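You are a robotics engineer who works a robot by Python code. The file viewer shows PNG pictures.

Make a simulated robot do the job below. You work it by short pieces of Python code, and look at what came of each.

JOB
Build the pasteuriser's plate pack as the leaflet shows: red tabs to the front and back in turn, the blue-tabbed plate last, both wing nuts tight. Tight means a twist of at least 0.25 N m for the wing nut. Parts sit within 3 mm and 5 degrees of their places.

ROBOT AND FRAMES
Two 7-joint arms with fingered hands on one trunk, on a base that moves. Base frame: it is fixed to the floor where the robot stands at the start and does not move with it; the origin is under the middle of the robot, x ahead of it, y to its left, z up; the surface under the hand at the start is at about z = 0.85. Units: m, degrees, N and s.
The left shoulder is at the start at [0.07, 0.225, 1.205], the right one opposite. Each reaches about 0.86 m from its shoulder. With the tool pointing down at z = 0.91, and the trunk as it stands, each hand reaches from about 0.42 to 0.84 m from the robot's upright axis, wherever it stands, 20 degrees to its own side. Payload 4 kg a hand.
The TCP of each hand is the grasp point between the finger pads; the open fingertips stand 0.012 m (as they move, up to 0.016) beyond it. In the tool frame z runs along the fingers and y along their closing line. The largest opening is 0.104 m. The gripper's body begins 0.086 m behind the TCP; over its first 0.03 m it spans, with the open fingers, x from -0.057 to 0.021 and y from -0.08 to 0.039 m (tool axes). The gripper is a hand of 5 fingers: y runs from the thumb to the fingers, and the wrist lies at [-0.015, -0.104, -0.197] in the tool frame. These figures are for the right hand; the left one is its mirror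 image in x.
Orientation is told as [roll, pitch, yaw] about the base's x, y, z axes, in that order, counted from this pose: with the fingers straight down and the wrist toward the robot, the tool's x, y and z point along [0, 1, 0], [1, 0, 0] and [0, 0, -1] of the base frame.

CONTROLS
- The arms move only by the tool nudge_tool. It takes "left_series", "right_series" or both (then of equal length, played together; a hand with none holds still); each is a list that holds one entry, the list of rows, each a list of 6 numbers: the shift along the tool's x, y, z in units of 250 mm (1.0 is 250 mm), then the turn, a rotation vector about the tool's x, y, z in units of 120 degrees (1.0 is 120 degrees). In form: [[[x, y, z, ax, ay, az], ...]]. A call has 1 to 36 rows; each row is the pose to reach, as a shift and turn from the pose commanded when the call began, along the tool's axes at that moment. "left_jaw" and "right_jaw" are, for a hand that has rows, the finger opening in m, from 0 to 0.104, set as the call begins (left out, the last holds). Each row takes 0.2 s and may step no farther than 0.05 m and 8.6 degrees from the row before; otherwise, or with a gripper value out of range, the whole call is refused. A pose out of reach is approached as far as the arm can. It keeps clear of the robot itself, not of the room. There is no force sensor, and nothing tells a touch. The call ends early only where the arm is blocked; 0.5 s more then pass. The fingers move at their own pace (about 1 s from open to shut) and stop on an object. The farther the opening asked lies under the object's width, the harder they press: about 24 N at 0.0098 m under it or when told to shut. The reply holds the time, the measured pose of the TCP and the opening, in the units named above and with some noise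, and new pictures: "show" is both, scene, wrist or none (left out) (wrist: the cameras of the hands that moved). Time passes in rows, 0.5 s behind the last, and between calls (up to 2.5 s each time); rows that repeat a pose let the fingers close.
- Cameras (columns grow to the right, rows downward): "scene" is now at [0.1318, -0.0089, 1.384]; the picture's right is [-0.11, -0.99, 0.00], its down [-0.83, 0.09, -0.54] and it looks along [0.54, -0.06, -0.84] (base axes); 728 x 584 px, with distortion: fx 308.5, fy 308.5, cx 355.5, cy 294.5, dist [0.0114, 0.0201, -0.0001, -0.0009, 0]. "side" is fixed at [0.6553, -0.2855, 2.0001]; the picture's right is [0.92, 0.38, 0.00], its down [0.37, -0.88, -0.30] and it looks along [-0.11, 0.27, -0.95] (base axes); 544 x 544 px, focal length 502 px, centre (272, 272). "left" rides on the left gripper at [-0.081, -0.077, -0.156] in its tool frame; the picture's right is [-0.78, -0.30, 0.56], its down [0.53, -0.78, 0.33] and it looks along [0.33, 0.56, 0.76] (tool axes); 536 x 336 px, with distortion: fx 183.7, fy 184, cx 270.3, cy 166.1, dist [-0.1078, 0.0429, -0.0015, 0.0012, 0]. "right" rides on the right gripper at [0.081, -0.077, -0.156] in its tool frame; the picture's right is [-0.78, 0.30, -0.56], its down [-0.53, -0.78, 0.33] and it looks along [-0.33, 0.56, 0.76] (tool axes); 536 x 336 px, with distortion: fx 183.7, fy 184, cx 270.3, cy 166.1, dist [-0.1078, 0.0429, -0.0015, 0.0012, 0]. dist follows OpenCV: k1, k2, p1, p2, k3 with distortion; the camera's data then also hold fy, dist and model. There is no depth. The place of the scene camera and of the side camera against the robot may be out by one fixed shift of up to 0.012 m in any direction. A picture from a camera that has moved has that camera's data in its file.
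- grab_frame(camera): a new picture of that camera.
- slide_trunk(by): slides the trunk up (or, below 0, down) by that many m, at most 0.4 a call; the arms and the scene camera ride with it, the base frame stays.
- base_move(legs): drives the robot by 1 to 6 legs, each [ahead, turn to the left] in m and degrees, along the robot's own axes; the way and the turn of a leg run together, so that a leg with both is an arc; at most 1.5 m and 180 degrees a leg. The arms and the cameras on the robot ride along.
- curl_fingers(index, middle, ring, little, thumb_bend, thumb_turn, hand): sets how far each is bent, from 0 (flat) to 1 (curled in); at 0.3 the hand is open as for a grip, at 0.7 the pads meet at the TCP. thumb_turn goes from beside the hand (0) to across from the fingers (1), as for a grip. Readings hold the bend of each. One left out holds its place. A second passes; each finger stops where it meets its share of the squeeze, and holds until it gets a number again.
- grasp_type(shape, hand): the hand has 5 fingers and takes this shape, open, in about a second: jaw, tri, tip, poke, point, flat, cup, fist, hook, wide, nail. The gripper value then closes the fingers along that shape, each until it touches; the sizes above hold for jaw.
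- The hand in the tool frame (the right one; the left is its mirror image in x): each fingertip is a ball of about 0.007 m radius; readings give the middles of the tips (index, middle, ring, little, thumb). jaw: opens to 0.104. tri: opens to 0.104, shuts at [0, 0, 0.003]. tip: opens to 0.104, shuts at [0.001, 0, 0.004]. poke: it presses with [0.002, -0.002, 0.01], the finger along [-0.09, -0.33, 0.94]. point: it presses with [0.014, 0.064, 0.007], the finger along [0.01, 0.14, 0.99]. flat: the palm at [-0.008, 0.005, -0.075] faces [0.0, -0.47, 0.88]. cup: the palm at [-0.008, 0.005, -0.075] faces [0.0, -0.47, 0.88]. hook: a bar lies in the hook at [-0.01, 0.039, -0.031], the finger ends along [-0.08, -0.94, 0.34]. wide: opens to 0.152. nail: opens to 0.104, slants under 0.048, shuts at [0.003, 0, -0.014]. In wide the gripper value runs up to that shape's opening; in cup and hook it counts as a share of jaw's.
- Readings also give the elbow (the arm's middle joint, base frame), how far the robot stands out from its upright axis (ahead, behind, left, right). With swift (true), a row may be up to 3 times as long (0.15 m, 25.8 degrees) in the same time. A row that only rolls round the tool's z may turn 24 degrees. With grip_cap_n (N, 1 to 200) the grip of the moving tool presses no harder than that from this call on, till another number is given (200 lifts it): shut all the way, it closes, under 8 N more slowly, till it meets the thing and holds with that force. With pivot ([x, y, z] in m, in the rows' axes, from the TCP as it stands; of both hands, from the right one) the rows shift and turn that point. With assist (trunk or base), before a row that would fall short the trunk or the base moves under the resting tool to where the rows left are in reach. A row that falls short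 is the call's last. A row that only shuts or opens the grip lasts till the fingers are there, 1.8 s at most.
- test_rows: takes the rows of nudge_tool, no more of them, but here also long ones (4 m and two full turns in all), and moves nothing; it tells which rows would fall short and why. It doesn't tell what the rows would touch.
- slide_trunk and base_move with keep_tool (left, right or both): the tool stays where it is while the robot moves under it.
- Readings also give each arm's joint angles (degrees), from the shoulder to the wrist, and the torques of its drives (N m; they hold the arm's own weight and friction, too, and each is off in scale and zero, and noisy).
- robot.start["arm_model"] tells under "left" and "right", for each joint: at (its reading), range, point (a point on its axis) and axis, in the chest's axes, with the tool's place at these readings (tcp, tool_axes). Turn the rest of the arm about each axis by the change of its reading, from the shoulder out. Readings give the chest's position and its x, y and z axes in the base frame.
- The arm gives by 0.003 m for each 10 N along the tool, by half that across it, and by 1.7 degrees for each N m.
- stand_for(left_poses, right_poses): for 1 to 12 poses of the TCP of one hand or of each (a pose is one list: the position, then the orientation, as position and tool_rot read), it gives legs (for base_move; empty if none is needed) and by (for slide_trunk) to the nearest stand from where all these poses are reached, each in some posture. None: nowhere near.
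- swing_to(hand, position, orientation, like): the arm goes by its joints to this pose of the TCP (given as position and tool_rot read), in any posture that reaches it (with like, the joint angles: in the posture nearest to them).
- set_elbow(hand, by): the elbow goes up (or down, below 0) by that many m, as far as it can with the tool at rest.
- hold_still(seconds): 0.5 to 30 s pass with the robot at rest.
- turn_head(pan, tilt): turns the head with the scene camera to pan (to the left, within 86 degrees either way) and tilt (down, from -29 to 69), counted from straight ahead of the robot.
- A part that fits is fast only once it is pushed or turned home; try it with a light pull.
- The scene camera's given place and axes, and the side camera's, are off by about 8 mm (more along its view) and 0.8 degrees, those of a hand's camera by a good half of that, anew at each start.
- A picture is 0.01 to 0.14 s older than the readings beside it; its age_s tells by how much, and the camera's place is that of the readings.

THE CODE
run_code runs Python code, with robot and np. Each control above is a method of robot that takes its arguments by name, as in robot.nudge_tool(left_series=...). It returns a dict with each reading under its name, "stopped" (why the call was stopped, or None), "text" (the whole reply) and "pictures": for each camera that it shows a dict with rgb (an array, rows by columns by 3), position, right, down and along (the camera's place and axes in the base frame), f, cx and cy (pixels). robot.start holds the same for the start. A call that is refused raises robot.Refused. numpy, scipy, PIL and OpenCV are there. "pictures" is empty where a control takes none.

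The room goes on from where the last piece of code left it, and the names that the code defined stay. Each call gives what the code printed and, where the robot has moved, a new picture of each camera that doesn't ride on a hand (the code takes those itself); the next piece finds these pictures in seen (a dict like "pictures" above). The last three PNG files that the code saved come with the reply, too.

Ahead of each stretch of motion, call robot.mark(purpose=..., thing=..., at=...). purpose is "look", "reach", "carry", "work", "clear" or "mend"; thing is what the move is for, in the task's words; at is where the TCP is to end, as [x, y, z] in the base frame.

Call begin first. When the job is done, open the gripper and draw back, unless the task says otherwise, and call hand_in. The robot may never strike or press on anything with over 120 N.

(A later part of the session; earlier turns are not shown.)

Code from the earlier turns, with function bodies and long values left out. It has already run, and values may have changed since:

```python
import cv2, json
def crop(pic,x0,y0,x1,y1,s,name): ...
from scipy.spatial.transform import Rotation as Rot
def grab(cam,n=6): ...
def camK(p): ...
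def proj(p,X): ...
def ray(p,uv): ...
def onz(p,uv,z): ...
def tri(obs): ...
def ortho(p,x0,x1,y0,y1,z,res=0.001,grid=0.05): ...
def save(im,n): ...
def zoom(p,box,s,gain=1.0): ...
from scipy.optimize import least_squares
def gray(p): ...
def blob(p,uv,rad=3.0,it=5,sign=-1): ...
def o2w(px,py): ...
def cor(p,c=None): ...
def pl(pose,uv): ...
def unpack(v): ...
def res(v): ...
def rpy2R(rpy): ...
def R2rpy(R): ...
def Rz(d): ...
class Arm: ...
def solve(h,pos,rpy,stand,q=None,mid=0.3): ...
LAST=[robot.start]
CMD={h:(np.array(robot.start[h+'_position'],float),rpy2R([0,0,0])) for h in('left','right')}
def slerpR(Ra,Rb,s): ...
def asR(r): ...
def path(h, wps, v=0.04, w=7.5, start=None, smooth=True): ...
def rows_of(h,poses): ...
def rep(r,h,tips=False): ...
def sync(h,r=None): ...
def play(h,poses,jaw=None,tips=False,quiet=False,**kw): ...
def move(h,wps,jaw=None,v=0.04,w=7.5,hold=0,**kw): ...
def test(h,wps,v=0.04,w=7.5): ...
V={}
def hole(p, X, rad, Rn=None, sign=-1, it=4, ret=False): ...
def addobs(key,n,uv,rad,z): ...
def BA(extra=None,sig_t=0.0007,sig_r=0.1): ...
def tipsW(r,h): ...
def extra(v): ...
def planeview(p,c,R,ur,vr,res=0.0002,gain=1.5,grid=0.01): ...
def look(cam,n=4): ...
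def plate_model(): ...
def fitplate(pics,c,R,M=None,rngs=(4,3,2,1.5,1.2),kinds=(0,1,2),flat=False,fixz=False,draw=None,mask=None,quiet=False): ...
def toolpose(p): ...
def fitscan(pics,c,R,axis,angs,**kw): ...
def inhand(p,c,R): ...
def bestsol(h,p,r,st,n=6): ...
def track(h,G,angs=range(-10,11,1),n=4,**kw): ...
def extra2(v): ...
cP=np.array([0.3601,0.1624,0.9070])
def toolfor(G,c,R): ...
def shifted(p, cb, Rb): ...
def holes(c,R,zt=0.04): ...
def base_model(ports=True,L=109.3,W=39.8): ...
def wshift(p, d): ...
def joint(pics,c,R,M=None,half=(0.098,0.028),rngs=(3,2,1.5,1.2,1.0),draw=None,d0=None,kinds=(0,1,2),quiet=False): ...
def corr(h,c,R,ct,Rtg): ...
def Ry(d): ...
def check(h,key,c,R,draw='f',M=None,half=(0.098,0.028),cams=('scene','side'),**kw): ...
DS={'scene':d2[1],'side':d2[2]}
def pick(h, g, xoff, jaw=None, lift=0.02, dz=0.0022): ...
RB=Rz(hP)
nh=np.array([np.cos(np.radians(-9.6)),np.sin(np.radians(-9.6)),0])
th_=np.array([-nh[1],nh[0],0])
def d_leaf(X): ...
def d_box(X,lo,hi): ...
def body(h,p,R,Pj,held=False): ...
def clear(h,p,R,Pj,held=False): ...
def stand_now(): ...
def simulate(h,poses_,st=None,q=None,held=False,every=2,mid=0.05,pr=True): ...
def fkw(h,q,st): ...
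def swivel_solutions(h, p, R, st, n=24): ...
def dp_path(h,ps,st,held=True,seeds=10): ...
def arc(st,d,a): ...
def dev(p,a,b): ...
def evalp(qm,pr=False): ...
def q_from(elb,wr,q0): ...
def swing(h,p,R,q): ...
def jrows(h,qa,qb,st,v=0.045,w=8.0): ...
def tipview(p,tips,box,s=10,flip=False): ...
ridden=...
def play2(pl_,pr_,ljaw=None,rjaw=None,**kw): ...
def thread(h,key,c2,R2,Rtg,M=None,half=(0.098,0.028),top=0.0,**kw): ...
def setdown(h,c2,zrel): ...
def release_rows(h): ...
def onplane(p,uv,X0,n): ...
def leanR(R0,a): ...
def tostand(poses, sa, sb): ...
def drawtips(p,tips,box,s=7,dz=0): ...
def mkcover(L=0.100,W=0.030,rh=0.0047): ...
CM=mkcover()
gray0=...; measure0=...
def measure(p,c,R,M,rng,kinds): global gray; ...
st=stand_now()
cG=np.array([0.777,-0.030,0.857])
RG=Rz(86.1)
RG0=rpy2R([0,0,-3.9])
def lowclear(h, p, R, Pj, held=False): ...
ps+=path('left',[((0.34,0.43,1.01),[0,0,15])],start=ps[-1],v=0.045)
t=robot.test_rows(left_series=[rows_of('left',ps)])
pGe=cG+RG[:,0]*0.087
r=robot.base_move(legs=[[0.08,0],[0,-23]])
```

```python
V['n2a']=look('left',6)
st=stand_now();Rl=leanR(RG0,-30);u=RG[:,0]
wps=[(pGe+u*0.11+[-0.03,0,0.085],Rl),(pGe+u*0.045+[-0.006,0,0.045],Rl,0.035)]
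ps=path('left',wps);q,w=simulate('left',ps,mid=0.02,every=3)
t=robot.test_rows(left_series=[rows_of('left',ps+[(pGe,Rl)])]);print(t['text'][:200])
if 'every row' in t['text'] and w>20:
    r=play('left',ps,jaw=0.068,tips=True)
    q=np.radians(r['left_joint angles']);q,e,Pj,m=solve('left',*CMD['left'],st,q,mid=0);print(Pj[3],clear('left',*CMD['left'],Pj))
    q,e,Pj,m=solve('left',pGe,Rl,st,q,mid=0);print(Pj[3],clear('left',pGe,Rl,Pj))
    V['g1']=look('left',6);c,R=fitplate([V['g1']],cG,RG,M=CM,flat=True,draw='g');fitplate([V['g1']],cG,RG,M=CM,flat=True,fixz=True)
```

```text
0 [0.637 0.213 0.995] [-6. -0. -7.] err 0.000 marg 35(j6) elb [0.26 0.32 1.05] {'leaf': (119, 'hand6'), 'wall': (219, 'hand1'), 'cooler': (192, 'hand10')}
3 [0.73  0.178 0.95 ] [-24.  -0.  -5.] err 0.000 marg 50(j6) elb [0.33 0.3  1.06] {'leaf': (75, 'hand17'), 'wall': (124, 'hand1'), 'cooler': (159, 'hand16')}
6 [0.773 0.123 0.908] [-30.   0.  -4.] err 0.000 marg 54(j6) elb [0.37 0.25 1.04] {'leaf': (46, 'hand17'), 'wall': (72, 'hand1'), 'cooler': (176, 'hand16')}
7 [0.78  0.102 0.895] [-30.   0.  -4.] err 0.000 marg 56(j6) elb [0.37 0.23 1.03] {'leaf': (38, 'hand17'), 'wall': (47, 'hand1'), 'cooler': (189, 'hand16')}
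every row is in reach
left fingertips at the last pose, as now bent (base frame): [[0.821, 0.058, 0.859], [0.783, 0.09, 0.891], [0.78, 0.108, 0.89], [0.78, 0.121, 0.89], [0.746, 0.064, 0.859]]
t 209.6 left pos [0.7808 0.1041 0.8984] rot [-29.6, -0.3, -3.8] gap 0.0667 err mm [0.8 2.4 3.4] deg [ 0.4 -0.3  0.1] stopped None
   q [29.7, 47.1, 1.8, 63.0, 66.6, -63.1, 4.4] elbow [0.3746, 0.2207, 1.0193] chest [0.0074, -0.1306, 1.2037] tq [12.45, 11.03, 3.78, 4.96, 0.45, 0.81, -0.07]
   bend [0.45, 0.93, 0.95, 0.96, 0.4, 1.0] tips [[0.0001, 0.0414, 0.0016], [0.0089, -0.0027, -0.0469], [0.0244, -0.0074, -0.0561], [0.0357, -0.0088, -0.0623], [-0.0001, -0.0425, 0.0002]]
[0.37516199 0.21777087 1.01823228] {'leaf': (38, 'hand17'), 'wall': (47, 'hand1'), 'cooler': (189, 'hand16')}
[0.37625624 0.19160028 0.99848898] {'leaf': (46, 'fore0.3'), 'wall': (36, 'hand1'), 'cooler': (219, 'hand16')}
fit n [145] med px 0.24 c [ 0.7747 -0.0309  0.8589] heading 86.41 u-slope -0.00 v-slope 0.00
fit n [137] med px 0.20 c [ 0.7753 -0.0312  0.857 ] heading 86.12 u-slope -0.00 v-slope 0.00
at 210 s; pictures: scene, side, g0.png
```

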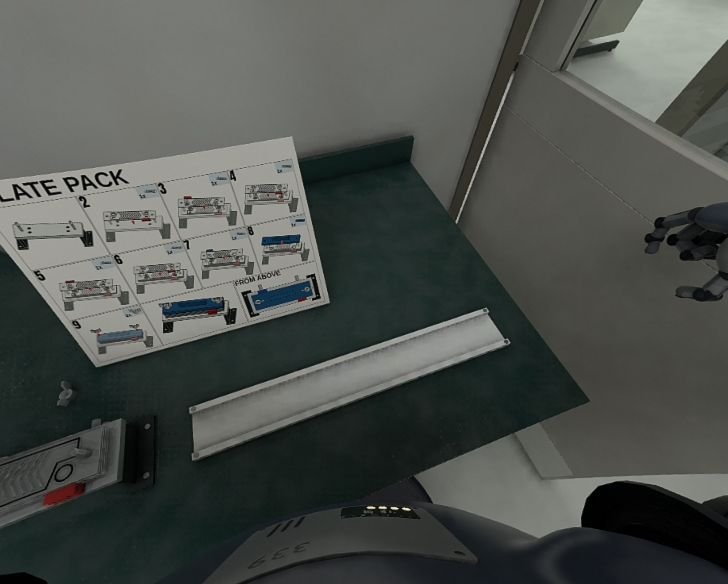

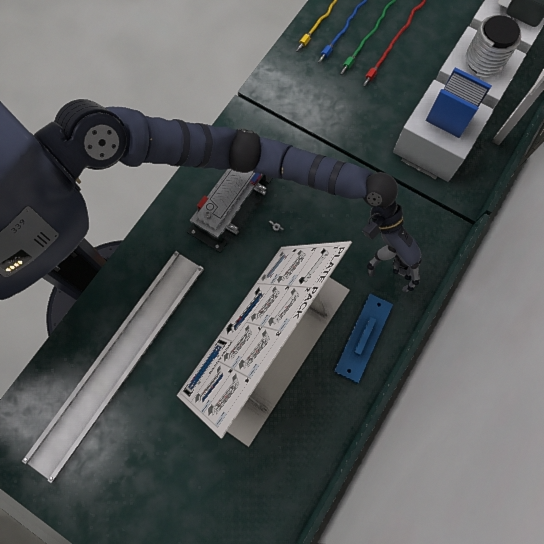

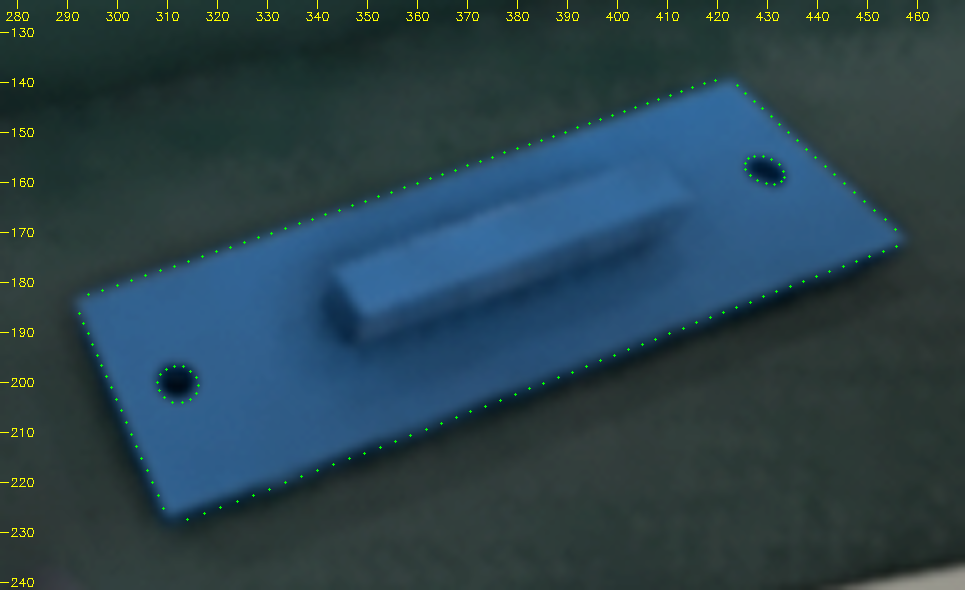

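```python
r=robot.set_elbow(hand='left',by=0.08);LAST[0]=r;rep(r,'left')
p=V['g1']
ms=measure(p,c,R,CM,2,(1,2));I=[m[0] for m in ms];U=np.array([m[1] for m in ms]);Nn=np.array([m[2] for m in ms]);q_=cor(p)
def f(v):
    M=mkcover(v[6],v[7],v[8]);R2=Rot.from_rotvec(v[3:6]).as_matrix()@R
    return np.r_[((proj(q_,c+v[:3]+M[0][I]@R2.T)-U)*Nn).sum(1),R2[:2,2]*50]
s=least_squares(f,np.r_[np.zeros(6),.1,.03,.0047],loss='cauchy',f_scale=0.3,x_scale=[1e-3]*3+[1e-2]*3+[1e-3]*3);print(s.x.round(4),np.median(abs(s.fun)),c+s.x[:3])
for z in (0.014,0.016,0.018,0.02):
    pass
im=zoom(p,(280,125,470,240),6,1.6);c1=c+s.x[:3];R1=Rot.from_rotvec(s.x[3:6]).as_matrix()@R
for h_,col in((0,(255,255,0)),(0.018,(0,255,0))):
    for a in proj(q_,c1+np.array([[a*.044,b*.007,h_] for a in(-1,1) for b in(-1,1)])@R1.T): cv2.circle(im,tuple(((a-[280,125]+.5)*6).astype(int).tolist()),2,col,-1)
save(im,'z.png')
```

```text
t 211.0 left pos [0.7806 0.1042 0.8988] rot [-29.5, -0.4, -3.8] gap 0.0667 err mm [0.6 2.5 3.8] deg [ 0.5 -0.4  0.1] stopped None
   q [38.9, 64.1, -36.8, 63.0, 94.4, -44.3, 8.2] elbow [0.378, 0.2755, 1.0974] chest [0.0076, -0.13, 1.2047] tq [12.06, 10.17, 6.02, 1.37, 0.29, 0.71, -0.1]
[ 0.0004 -0.0006 -0.001  -0.004   0.0044 -0.0099  0.1004  0.0296  0.0041] 0.10877745677604822 [ 0.77510507 -0.03150488  0.85790536]
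at 211 s; pictures: scene, side, z.png
```

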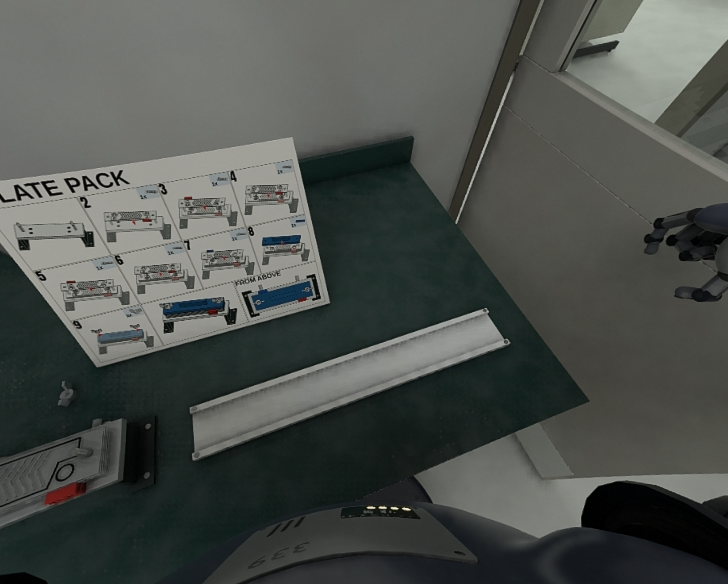

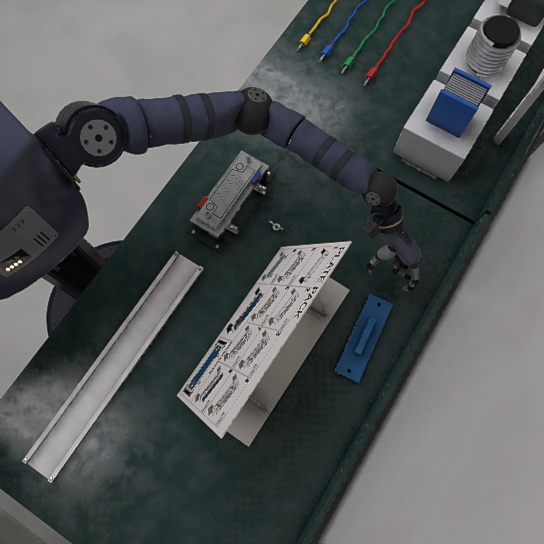

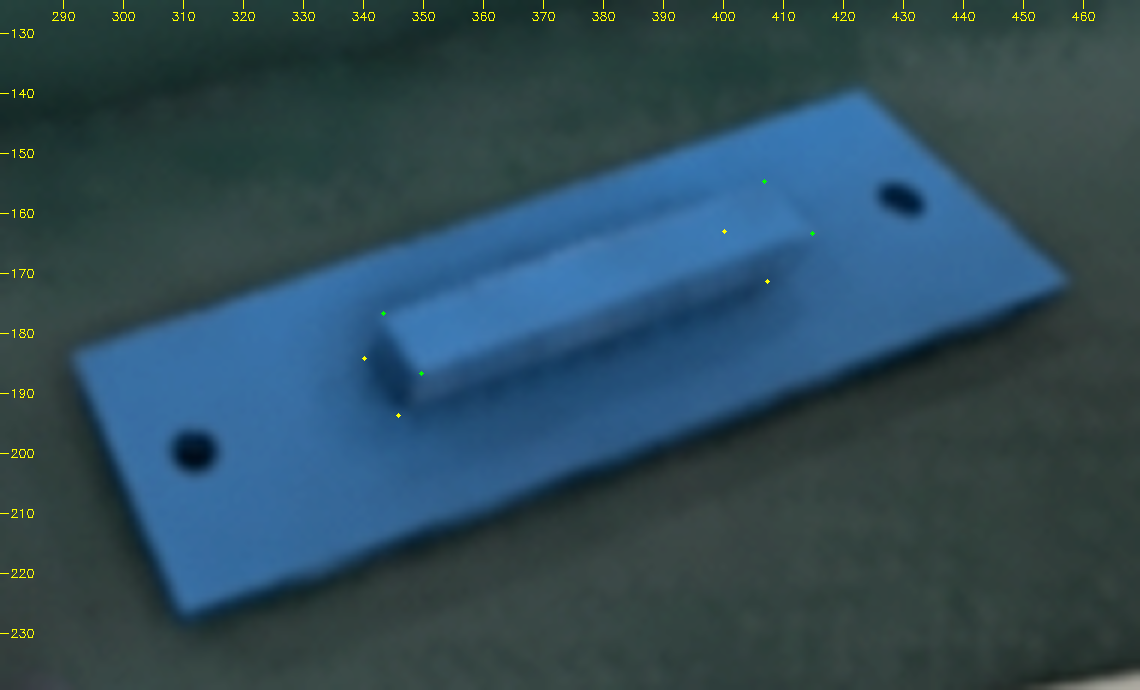

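```python
CM=mkcover(0.1002,0.0297,0.0042)
V['g2']=look('left');c,R=fitplate([V['g2']],c1,R1,M=CM,flat=True)
p0,Rt=CMD['left'];g=inhand(V['g2'],c+R[:,0]*0.087,R)[0];pt_=p0+Rt@g;print(pt_)
p1=pt_+[0,0,0.0005];print(p1)
r=move('left',[(p1+R[:,0]*0.008+[0,0,0.016],None,0.025),(p1+[0,0,0.005],None,0.012),(p1,None,0.005)],tips=True)
r=move('left',[(p1-[0,0,0.0065],None,0.0025)],jaw=0.0,hold=3,tips=True)
V['g3']=look('left');c,R=fitplate([V['g3']],c,R,M=CM,draw='g');GG=inhand(V['g3'],c,R);print(GG[0]*1000)
```

```text
fit n [159] med px 0.11 c [ 0.7755 -0.0317  0.857 ] heading 85.65 u-slope -0.82 v-slope -0.06
[0.78276093 0.05402753 0.85152808]
[0.78276093 0.05402753 0.85202808]
t 212.4 left pos [0.7849 0.0584 0.8587] rot [-29.7, -0.3, -3.9] gap 0.0669 err mm [2.1 4.4 6.7] deg [ 0.3 -0.3  0. ] stopped None
   q [39.2, 57.7, -39.2, 61.5, 88.4, -40.2, 11.9] elbow [0.3888, 0.2457, 1.0715] chest [0.0073, -0.13, 1.2058] tq [10.31, 7.92, 3.36, 1.82, -0.07, 0.47, -0.11]
   bend [0.45, 0.93, 0.95, 0.96, 0.4, 1.0] tips [[0.0001, 0.0414, 0.0016], [0.0089, -0.0027, -0.0469], [0.0244, -0.0074, -0.0561], [0.0357, -0.0088, -0.0623], [-0.0015, -0.042, 0.0]]
t 214.1 left pos [0.7838 0.0557 0.85  ] rot [-29.5, -0.6, -3.8] gap 0.0543 err mm [1.  1.7 4.5] deg [ 0.5 -0.6  0.1] stopped None
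   q [38.5, 57.1, -39.1, 60.9, 88.5, -39.2, 11.1] elbow [0.3892, 0.2476, 1.0682] chest [0.0076, -0.1304, 1.2057] tq [11.8, 10.33, 4.65, 0.89, -0.12, 0.73, -0.1]
   bend [0.56, 0.99, 1.0, 1.0, 0.38, 1.0] tips [[-0.0001, 0.0336, -0.0093], [0.0089, -0.0035, -0.0559], [0.0245, -0.0073, -0.0641], [0.0367, -0.0063, -0.0688], [-0.0012, -0.0342, -0.0106]]
fit n [156] med px 0.11 c [ 0.7786 -0.0293  0.856 ] heading 85.43 u-slope -0.52 v-slope 1.40
[-77.49333581  -0.23354022  35.29680506]
at 214 s; pictures: scene, side, g0.png
```

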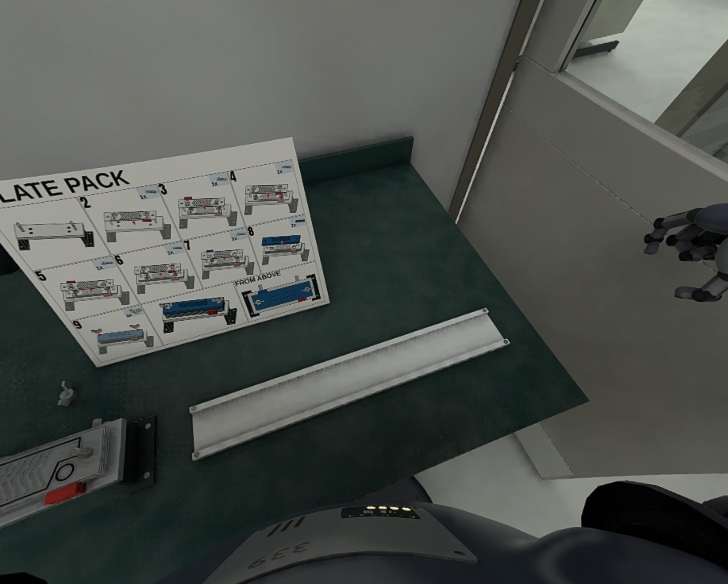

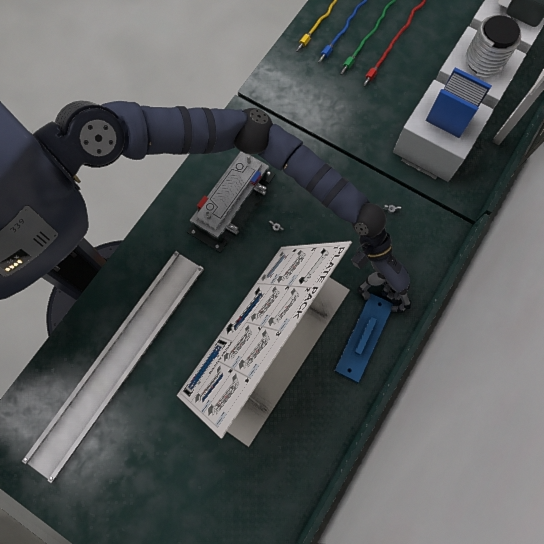

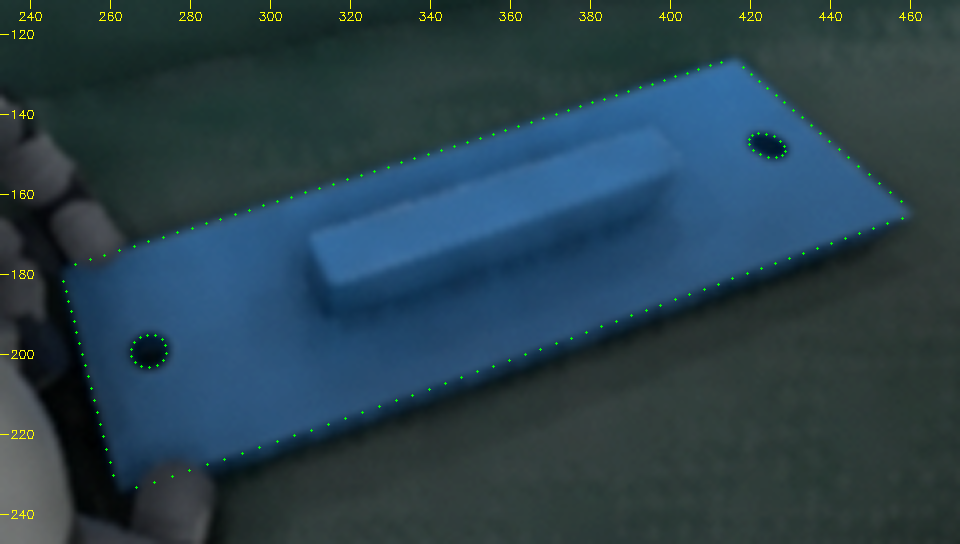

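```python
p0,Rt=CMD['left'];pa=p0+[0,0,0.003];pE=nh*0.752+th_*0.368;pE[2]=pa[2]
robot.mark(purpose='carry',thing='cover',at=[float(x) for x in pE])
Re=leanR(rpy2R([0,0,-8]),-8)
wps=[(pa+th_*0.005,None,0.006),(pa+th_*0.017,None,0.012),(pa+(pE-pa)*0.3,None,0.02),(pE-th_*0.012,Re,0.02),(pE,None,0.012)]
ps=path('left',wps);q,w=simulate('left',ps,mid=0.0,every=4)
t=robot.test_rows(left_series=[rows_of('left',ps)]);print(t['text'][:200])
if 'every row' in t['text'] and w>20:
    r=play('left',ps,tips=True)
    V['g4']=look('left');V['sd']=look('side')
    c,R=fitscan([V['sd']],nh*0.757+th_*0.282+[0,0,0.857],Rz(82),np.array([0,0,1.]),np.arange(-6,6.1,1),M=CM,flat=True,fixz=True)
    c,R=fitplate([V['g4']],c,R,M=CM,draw='g');print(c@nh,c@th_)
```

```text
0 [0.784 0.059 0.849] [-30.   0.  -4.] err 0.000 marg 57(j4) elb [0.39 0.24 1.07] {'leaf': (51, 'hand17'), 'wall': (36, 'hand1'), 'cooler': (217, 'hand16')}
4 [0.791 0.128 0.849] [-26.  -0.  -5.] err 0.000 marg 48(j4) elb [0.39 0.25 1.07] {'leaf': (71, 'hand17'), 'wall': (40, 'hand1'), 'cooler': (159, 'hand16')}
8 [0.799 0.206 0.849] [-12.  -0.  -7.] err 0.000 marg 41(j4) elb [0.4  0.25 1.09] {'leaf': (99, 'hand17'), 'wall': (44, 'hand1'), 'cooler': (129, 'hand16')}
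10 [0.803 0.237 0.849] [-8.  0. -8.] err 0.000 marg 35(j4) elb [0.4  0.24 1.1 ] {'leaf': (117, 'hand17'), 'wall': (45, 'hand1'), 'cooler': (109, 'hand15')}
every row is in reach
left fingertips at the last pose, as now bent (base frame): [[0.837, 0.236, 0.863], [0.803, 0.256, 0.908], [0.801, 0.272, 0.914], [0.803, 0.285, 0.918], [0.77, 0.244, 0.865]]
t 216.7 left pos [0.8042 0.239  0.8516] rot [-7.7, -0.3, -8.0] gap 0.0544 err mm [1.4 1.6 3.1] deg [ 0.3 -0.3  0. ] stopped None
   q [47.9, 59.5, -39.5, 38.3, 87.2, -47.9, -19.4] elbow [0.4055, 0.2496, 1.097] chest [0.0087, -0.1293, 1.2051] tq [13.47, 11.09, 3.78, 1.88, 0.29, 0.88, 0.01]
   bend [0.56, 1.0, 1.0, 1.0, 0.38, 1.0] tips [[-0.0002, 0.0336, -0.0093], [0.0085, -0.0028, -0.059], [0.0254, -0.0042, -0.0655], [0.0369, -0.0058, -0.0724], [-0.0011, -0.0343, -0.0097]]
fit n [157] med px 0.11 c [0.7905 0.154  0.857 ] heading 80.48 u-slope 0.00 v-slope 0.00
fit n [144] med px 0.10 c [0.7907 0.1517 0.8583] heading 80.49 u-slope 0.73 v-slope 2.09
0.7543569385922163 0.281461169292454
at 217 s; pictures: scene, side, g0.png
```

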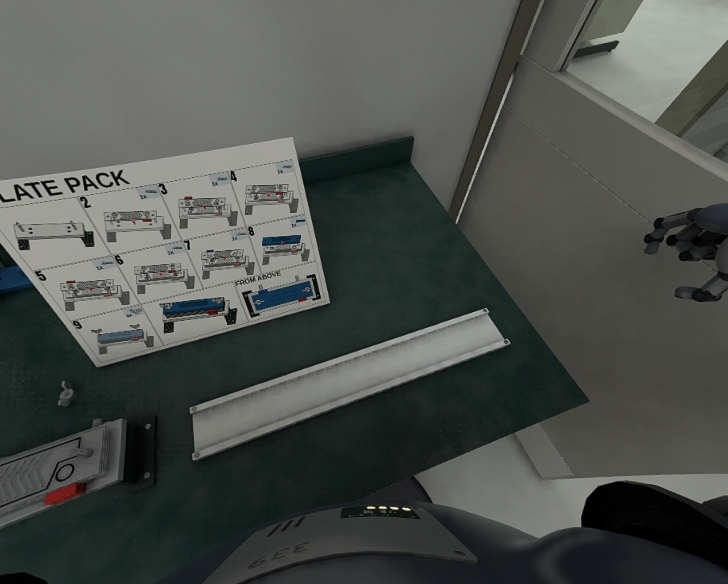

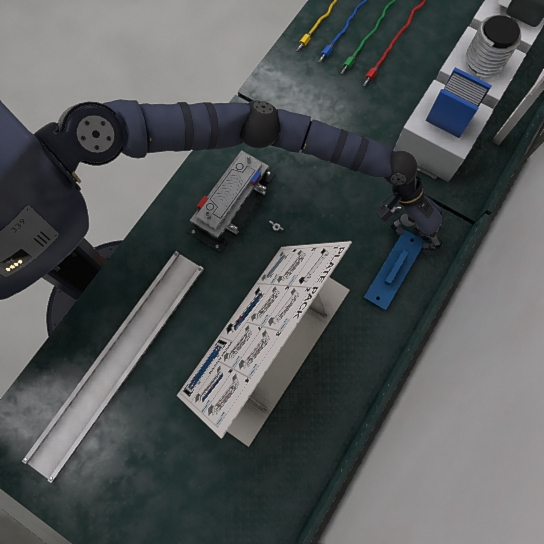

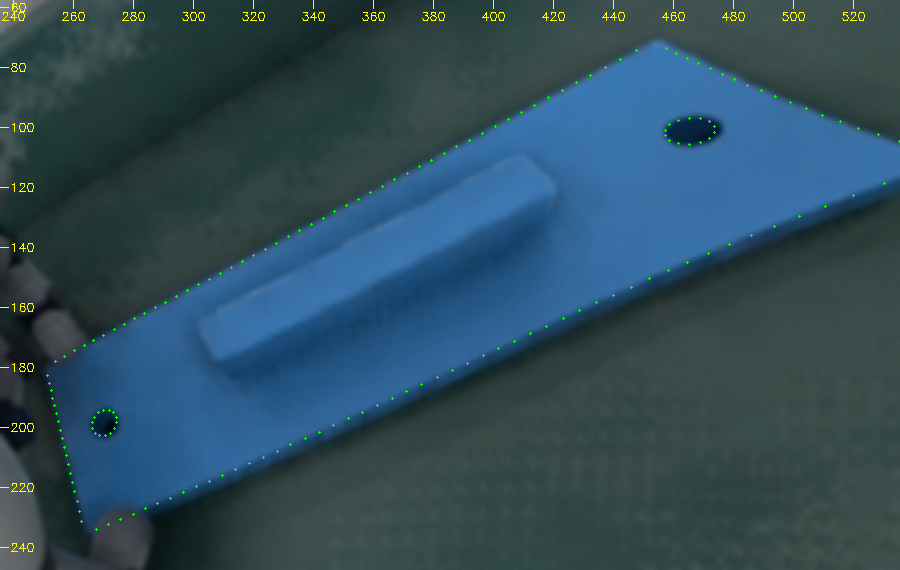

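```python
CM=mkcover(0.1002,0.0297,0.0045)
cG2=np.array([0.7906,0.153,0.857]);RG2=Rz(80.5);Rt=rpy2R([0,0,-9.5]);pG=cG2+[0,0,0.012]
robot.mark(purpose='reach',thing='cover',at=[float(x) for x in pG])
p0,Ra=CMD['left']
ps=[(p0,Ra),(p0+[0,0,0.005],Ra),(p0+[0,0,0.018],Ra)]
ps+=path('left',[(p0+(pG-p0)*0.3+[0,0,0.036],slerpR(Ra,Rt,0.3)),(pG+[0,0,0.032],Rt)],start=ps[-1],v=0.028,w=6)
r=play('left',ps,jaw=0.068)
r=robot.grasp_type(shape='tri',hand='left');LAST[0]=r
V['g5']=look('left');c,R=fitplate([V['g5']],cG2,RG2,M=CM,flat=True,draw='g');g=inhand(V['g5'],c,R);print(g[0]*1000,g[1][:,0])
```

```text
t 219.5 left pos [0.7928 0.1546 0.9052] rot [0.7, -0.4, -9.2] gap 0.0688 err mm [2.2 1.6 4.2] deg [ 0.6 -0.5  0.3] stopped None
   q [48.6, 65.1, -46.0, 67.5, 64.6, -52.1, 13.0] elbow [0.3922, 0.272, 1.1157] chest [0.0098, -0.1308, 1.2047] tq [13.6, 8.31, 6.11, 0.73, -0.05, 0.81, -0.07]
fit n [104] med px 0.16 c [0.7893 0.1526 0.8559] heading 80.73 u-slope 0.00 v-slope 0.00
[-3.35452016 -2.0262577  47.7273923 ] [ 0.99994345 -0.00112727  0.01057482]
at 220 s; pictures: scene, side, g0.png
```

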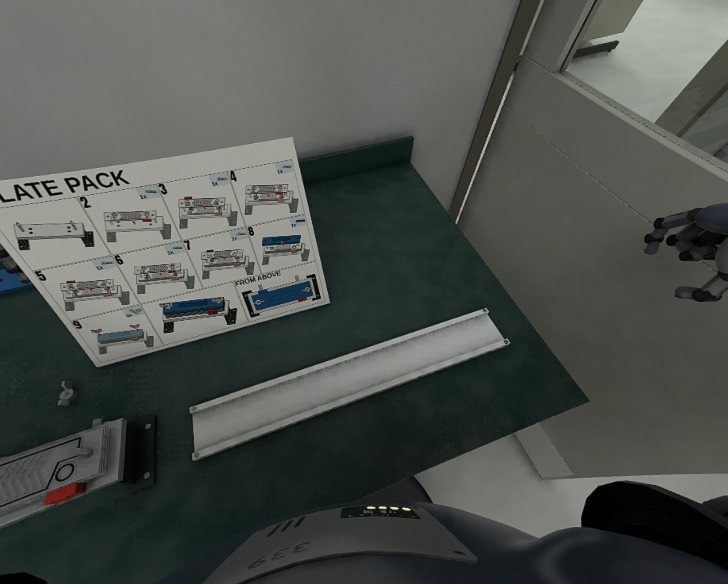

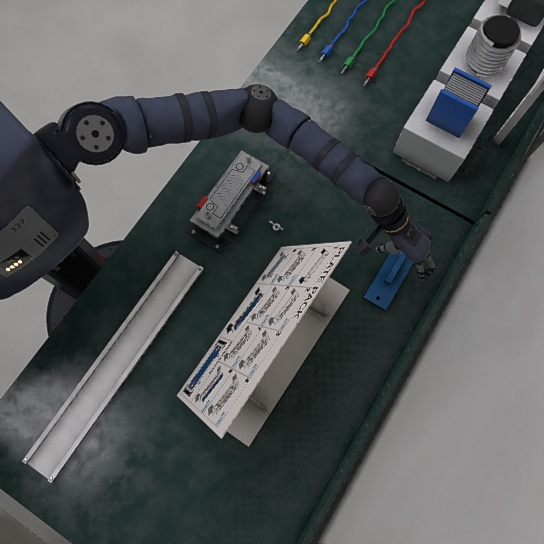

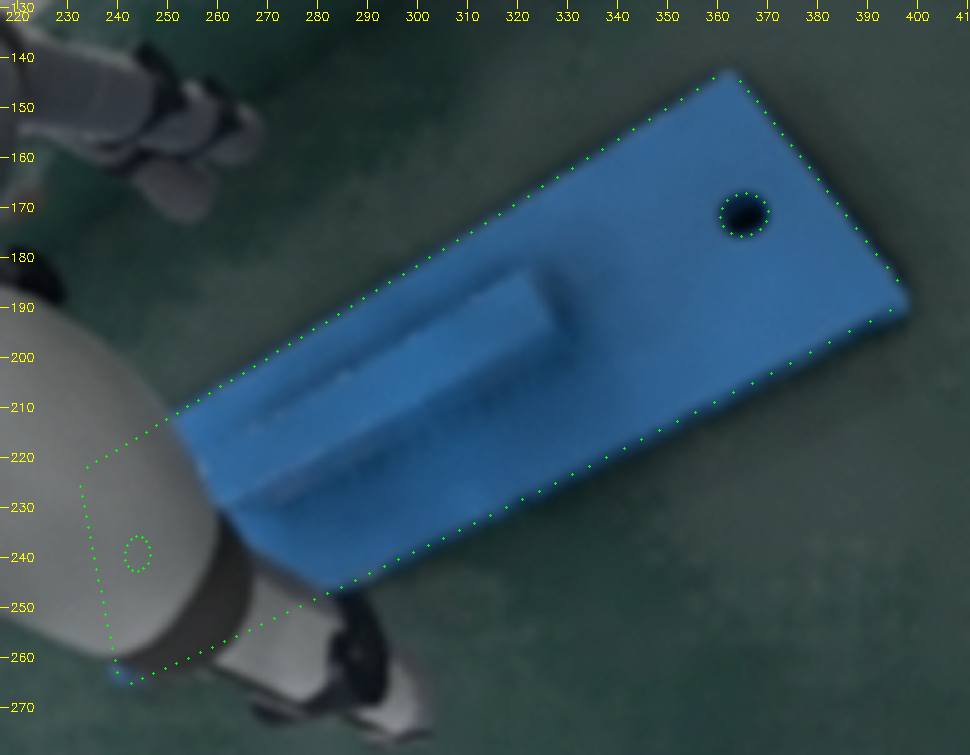

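```python
p0,Rt=CMD['left'];p1=p0+Rt@np.array([g[0][0],g[0][1]+0.0005,0]);p1[2]=p0[2]-g[0][2]+0.0135
r=move('left',[(p1+[0,0,0.012],None,0.008),(p1,None,0.005)],jaw=0.03,tips=True)
r=move('left',[(p1,None)],jaw=0.0,hold=2,tips=True)
if 0.008<r['left_finger_gap']<0.02:
    robot.mark(purpose='carry',thing='cover',at=[0.36,0.162,0.947])
    r=move('left',[(p1+[0,0,0.008],None,0.008),(p1+[0,0,0.04]+th_*0.015-nh*0.005,None,0.016)],tips=True)
    GG=(np.array([0,0,0.0135]),Rt.T@R)
    pc,c,R,GG=track('left',GG,M=CM,draw='c')
```

```text
t 222.2 left pos [0.7897 0.1515 0.8713] rot [0.5, -0.3, -9.3] gap 0.0295 err mm [1.2 1.6 4.5] deg [ 0.4 -0.4  0.2] stopped None
   q [47.1, 64.1, -49.0, 65.7, 64.9, -47.3, 13.7] elbow [0.3923, 0.2674, 1.106] chest [0.0098, -0.1305, 1.2045] tq [12.3, 8.8, 5.64, 0.87, -0.22, 0.74, 0.03]
   bend [0.6, 0.6, 0.95, 0.96, 0.58, 1.0] tips [[-0.0079, 0.0197, 0.0041], [0.0096, 0.0197, 0.0032], [0.0253, -0.0077, -0.0557], [0.036, -0.0081, -0.0616], [-0.0002, -0.0203, 0.0012]]
t 223.4 left pos [0.7896 0.1514 0.8717] rot [0.5, -0.3, -9.3] gap 0.0105 err mm [1.1 1.5 4.9] deg [ 0.4 -0.4  0.2] stopped None
   q [47.1, 64.1, -49.0, 65.8, 64.9, -47.3, 13.8] elbow [0.3923, 0.2674, 1.106] chest [0.0098, -0.1305, 1.2045] tq [11.99, 8.22, 5.25, 0.35, -0.17, 0.49, -0.12]
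   bend [0.67, 0.67, 0.96, 0.97, 0.65, 1.0] tips [[-0.009, 0.01, 0.0046], [0.0092, 0.0109, 0.0043], [0.0253, -0.0077, -0.0557], [0.036, -0.0081, -0.0616], [-0.0003, -0.0139, 0.0027]]
t 224.7 left pos [0.7877 0.1668 0.9112] rot [0.5, -0.3, -9.4] gap 0.0071 err mm [1.6 1.2 4.4] deg [ 0.4 -0.4  0.1] stopped None
   q [48.9, 67.5, -47.2, 68.4, 67.2, -51.5, 12.1] elbow [0.3869, 0.2784, 1.1243] chest [0.0076, -0.1298, 1.2059] tq [13.96, 9.24, 7.11, 0.71, -0.12, 1.2, -0.04]
   bend [0.68, 0.68, 1.0, 1.0, 0.65, 1.0] tips [[-0.0077, 0.0086, 0.0041], [0.0076, 0.0093, 0.004], [0.0254, -0.0055, -0.0655], [0.0373, -0.0076, -0.0696], [0.0002, -0.0132, 0.0032]]
fit n [97] med px 0.09 c [0.7824 0.1691 0.9007] heading 80.37 u-slope 0.75 v-slope 1.69
in hand [ 1.2 -4.8  9.4] u axis [ 1.     0.006 -0.004] n [-0.004  0.038 -0.999]
at 225 s; pictures: scene, side, c0.png
```

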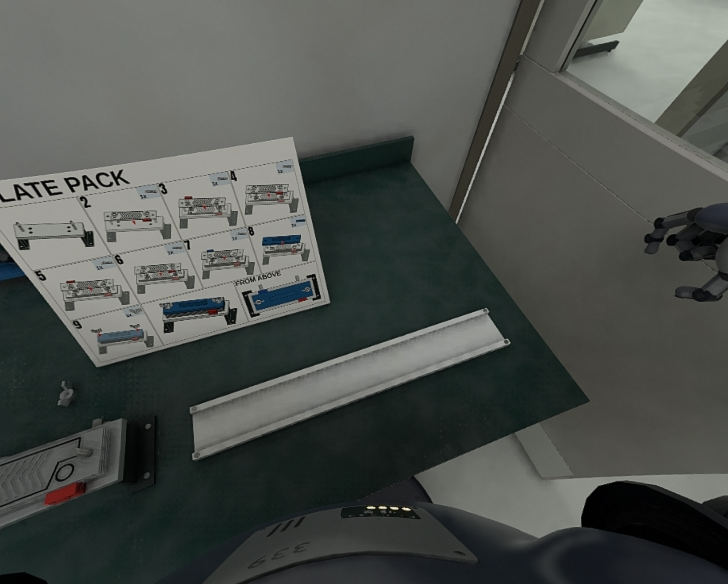

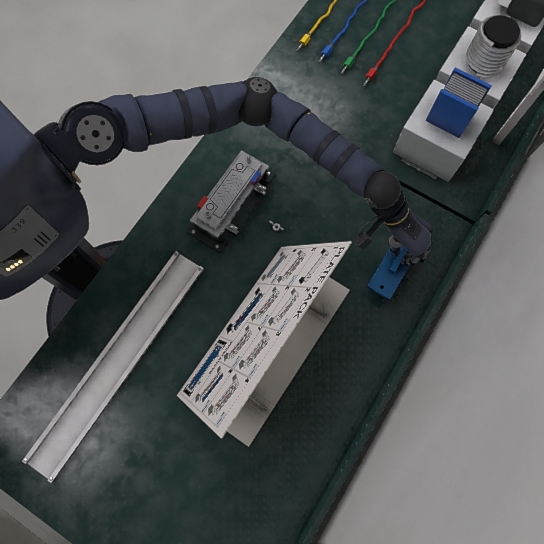

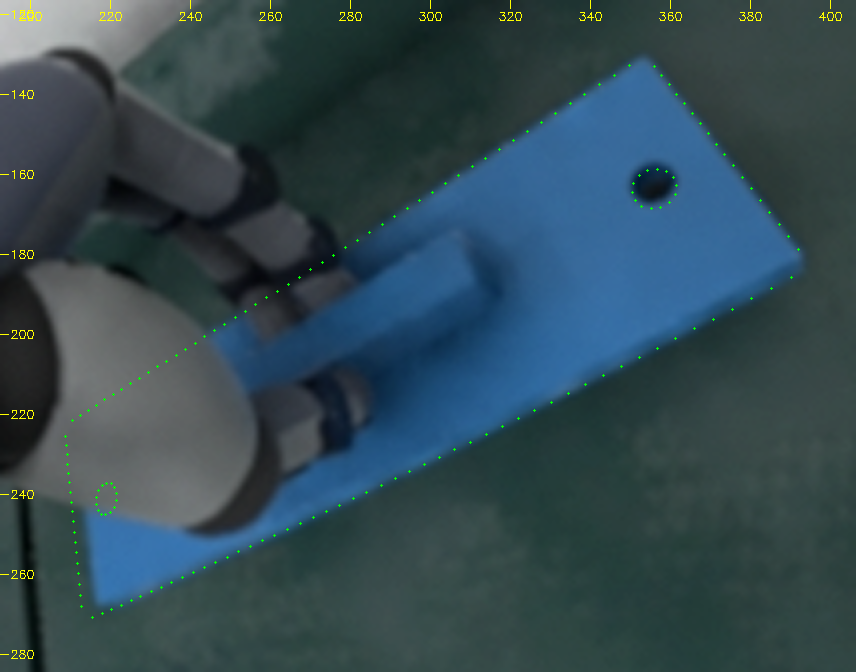

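```python
def mkcover(L=0.100,W=0.030,rh=0.0047,T=0.010):
    P=[];N=[];K=[]
    for s in(-1,1):
        for z in(0,-T):
            for u in np.linspace(-L+.004,L-.004,50): P.append((u,s*W,z));N.append((0,s,0));K.append(1)
            for v in np.linspace(-W+.004,W-.004,18): P.append((s*L,v,z));N.append((s,0,0));K.append(1)
        for a in np.linspace(0,2*np.pi,14,endpoint=False): P.append((s*.085+rh*np.cos(a),rh*np.sin(a),0));N.append((-np.cos(a),-np.sin(a),0));K.append(2)
    return (np.array(P,float),np.array(N,float),np.array(K))
def measure(p,c,R,M,rng,kinds):
    global gray
    if M is not CM: return measure0(p,c,R,M,rng,kinds)
    X=c+M[0]@R.T;q=cor(p);vis=((q['position']-X)*(M[1]@R.T)).sum(1)>0;top=M[0][:,2]>-1e-4;hole_=M[2]==2
    wpx=np.linalg.norm(proj(q,X+R[:,2]*0.005)-proj(q,X-R[:,2]*0.005),axis=1)
    f=p['rgb'].astype(float);out=[]
    sel={0:top&vis,1:(top&~vis)|(~top&vis)}
    for v,im in((0,f[...,2]),(1,f[...,2]-f[...,0])):
        gray=lambda p_,im=im: im
        try: out+=[m for m in measure0(p,c,R,M,rng,kinds) if sel[v][m[0]]]
        finally: gray=gray0
    res=[]
    def bl(u): px=f[int(np.clip(round(u[1]),0,f.shape[0]-1)),int(np.clip(round(u[0]),0,f.shape[1]-1))];return px[2]-px[0],px[2]
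    for m in out:
        i=m[0];(a,ab),(b,bb)=bl(m[1]-1.5*m[2]),bl(m[1]+2*m[2])
        if a<25: continue
        if not hole_[i] and vis[i]:
            if top[i] and not(b>15 and bb<ab*0.75): continue   # top edge only where the side face is dark and wide
            if not top[i] and (b>25 or ab<100 and False): continue
        res.append(m)
    return res
CM=mkcover(0.1002,0.0297,0.0046,0.010)
def fitdims(p,c,R,free=(6,7,8,9)):
    for rng in(3,2,1.5):
        ms=measure(p,c,R,CM,rng,(1,2));I=[m[0] for m in ms];U=np.array([m[1] for m in ms]);Nn=np.array([m[2] for m in ms]);q_=cor(p)
        x0=np.r_[np.zeros(6),.1002,.0297,.0046,.010]
        def f(v):
            M=mkcover(*v[6:]);R2=Rot.from_rotvec(v[3:6]).as_matrix()@R
            return np.r_[((proj(q_,c+v[:3]+M[0][I]@R2.T)-U)*Nn).sum(1),R2[:2,2]*300,[(v[k]-x0[k])*(30 if k in free else 1e4) for k in range(6,10)]]
        s=least_squares(f,x0,loss='cauchy',f_scale=0.3,x_scale=[1e-3]*3+[1e-2]*3+[1e-3]*4)
        c=c+s.x[:3];R=Rot.from_rotvec(s.x[3:6]).as_matrix()@R
    print(len(ms),(CM[0][I][:,2]<0).sum(),s.x[6:].round(4),'med %.2f'%np.median(abs(s.fun)),c.round(4))
fitdims(V['d2'],cG+[0,0,-0.001],RG,(8,9));fitdims(V['c1'],cG,RG,(8,9));fitdims(V['g1'],c1,R1);fitdims(V['g5'],cG2,RG2,(8,9));fitdims(V['g4'],np.array([0.7907,0.1517,0.8583]),RG2,(8,9))
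V['g6']=look('left',6);V['sd']=look('side')
pt,Rt=toolpose(V['g6']);best=[]
for a in range(-16,17,2):
    Ra=Rot.from_rotvec(np.radians(a)*Rt[:,0]).as_matrix()@Rt@GG[1];ca=pt+Rt@np.array([0,-0.002,0.004])-Ra[:,2]*0.0095
    try:
        c,R=fitplate([V['g6']],ca,Ra,M=CM,quiet=True);best.append((len(measure(V['g6'],c,R,CM,0.7,(1,2))),a,c,R))
    except Exception as e: pass
best.sort(key=lambda b:-b[0]);print([(b[0],b[1]) for b in best])
c,R=fitplate([V['g6']],best[0][2],best[0][3],M=CM,draw='c',rngs=(1.5,1.2));GG=inhand(V['g6'],c,R);print(GG[0]*1000,GG[1].round(3))
```

```text
55 0 [0.1002 0.0297 0.0043 0.01  ] med 0.09 [ 0.7765 -0.0267  0.8553]
83 13 [0.1002 0.0297 0.0046 0.0058] med 0.11 [ 0.7769 -0.0315  0.8541]
183 50 [0.1002 0.0294 0.0041 0.0053] med 0.12 [ 0.7749 -0.0313  0.8586]
125 25 [0.1002 0.0297 0.0043 0.0046] med 0.12 [0.7894 0.1526 0.8557]
198 45 [0.1002 0.0291 0.0047 0.0093] med 0.11 [0.7904 0.1517 0.8585]
[(119, 8), (118, -4), (118, -2), (118, 6), (117, -8), (117, -6), (117, 0), (117, 4), (113, 2), (108, -16), (108, -10), (108, 12), (108, 14), (108, 16), (107, -14), (107, -12), (106, 10)]
fit n [131] med px 0.10 c [0.7852 0.1666 0.8921] heading 81.36 u-slope 4.77 v-slope -13.14
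[-0.85103436 -1.72402326 17.95739324] [[ 0.997  0.006 -0.074]
 [-0.011 -0.976 -0.219]
 [-0.074  0.219 -0.973]]
at 225 s; pictures: c0.png
```

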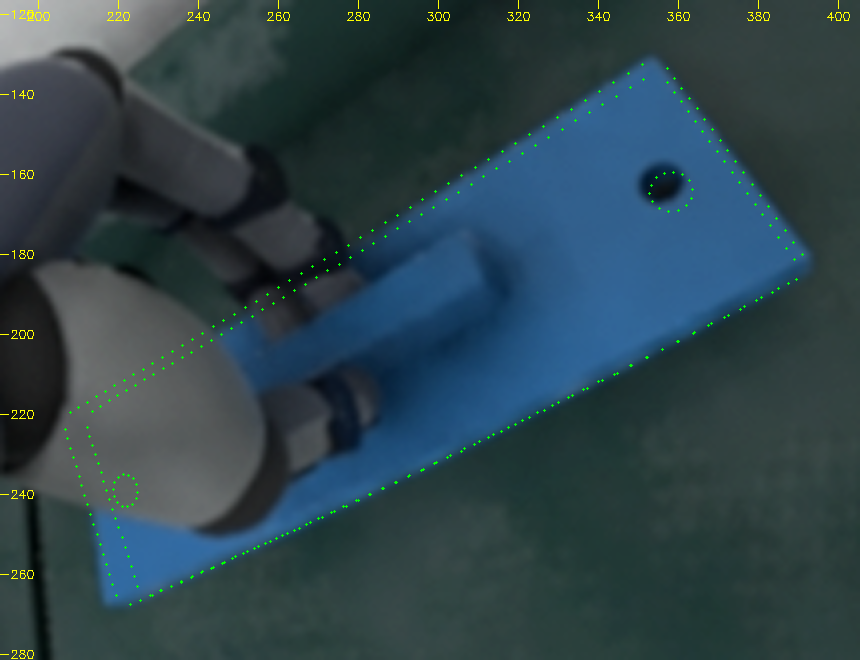

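```python
p=look('left',12);V['g6']=p
def enh(p,box,s,lo=0,hi=200,ch=2):
    q=dict(p);g=np.clip((p['rgb'][...,ch].astype(float)-lo)/(hi-lo)*255,0,255);q['rgb']=np.dstack([g]*3).astype(np.uint8);return zoom(q,box,s)
save(enh(p,(200,120,410,280),6,60,150),'z.png')
V['sd']=look('side',10);save(zoom(V['sd'],(355,215,435,305),12,1.5),'z2.png')
save(enh(V['d2'],(20,80,110,145),12,0,110),'z3.png')
```

```text
at 225 s; pictures: z.png, z2.png, z3.png
```

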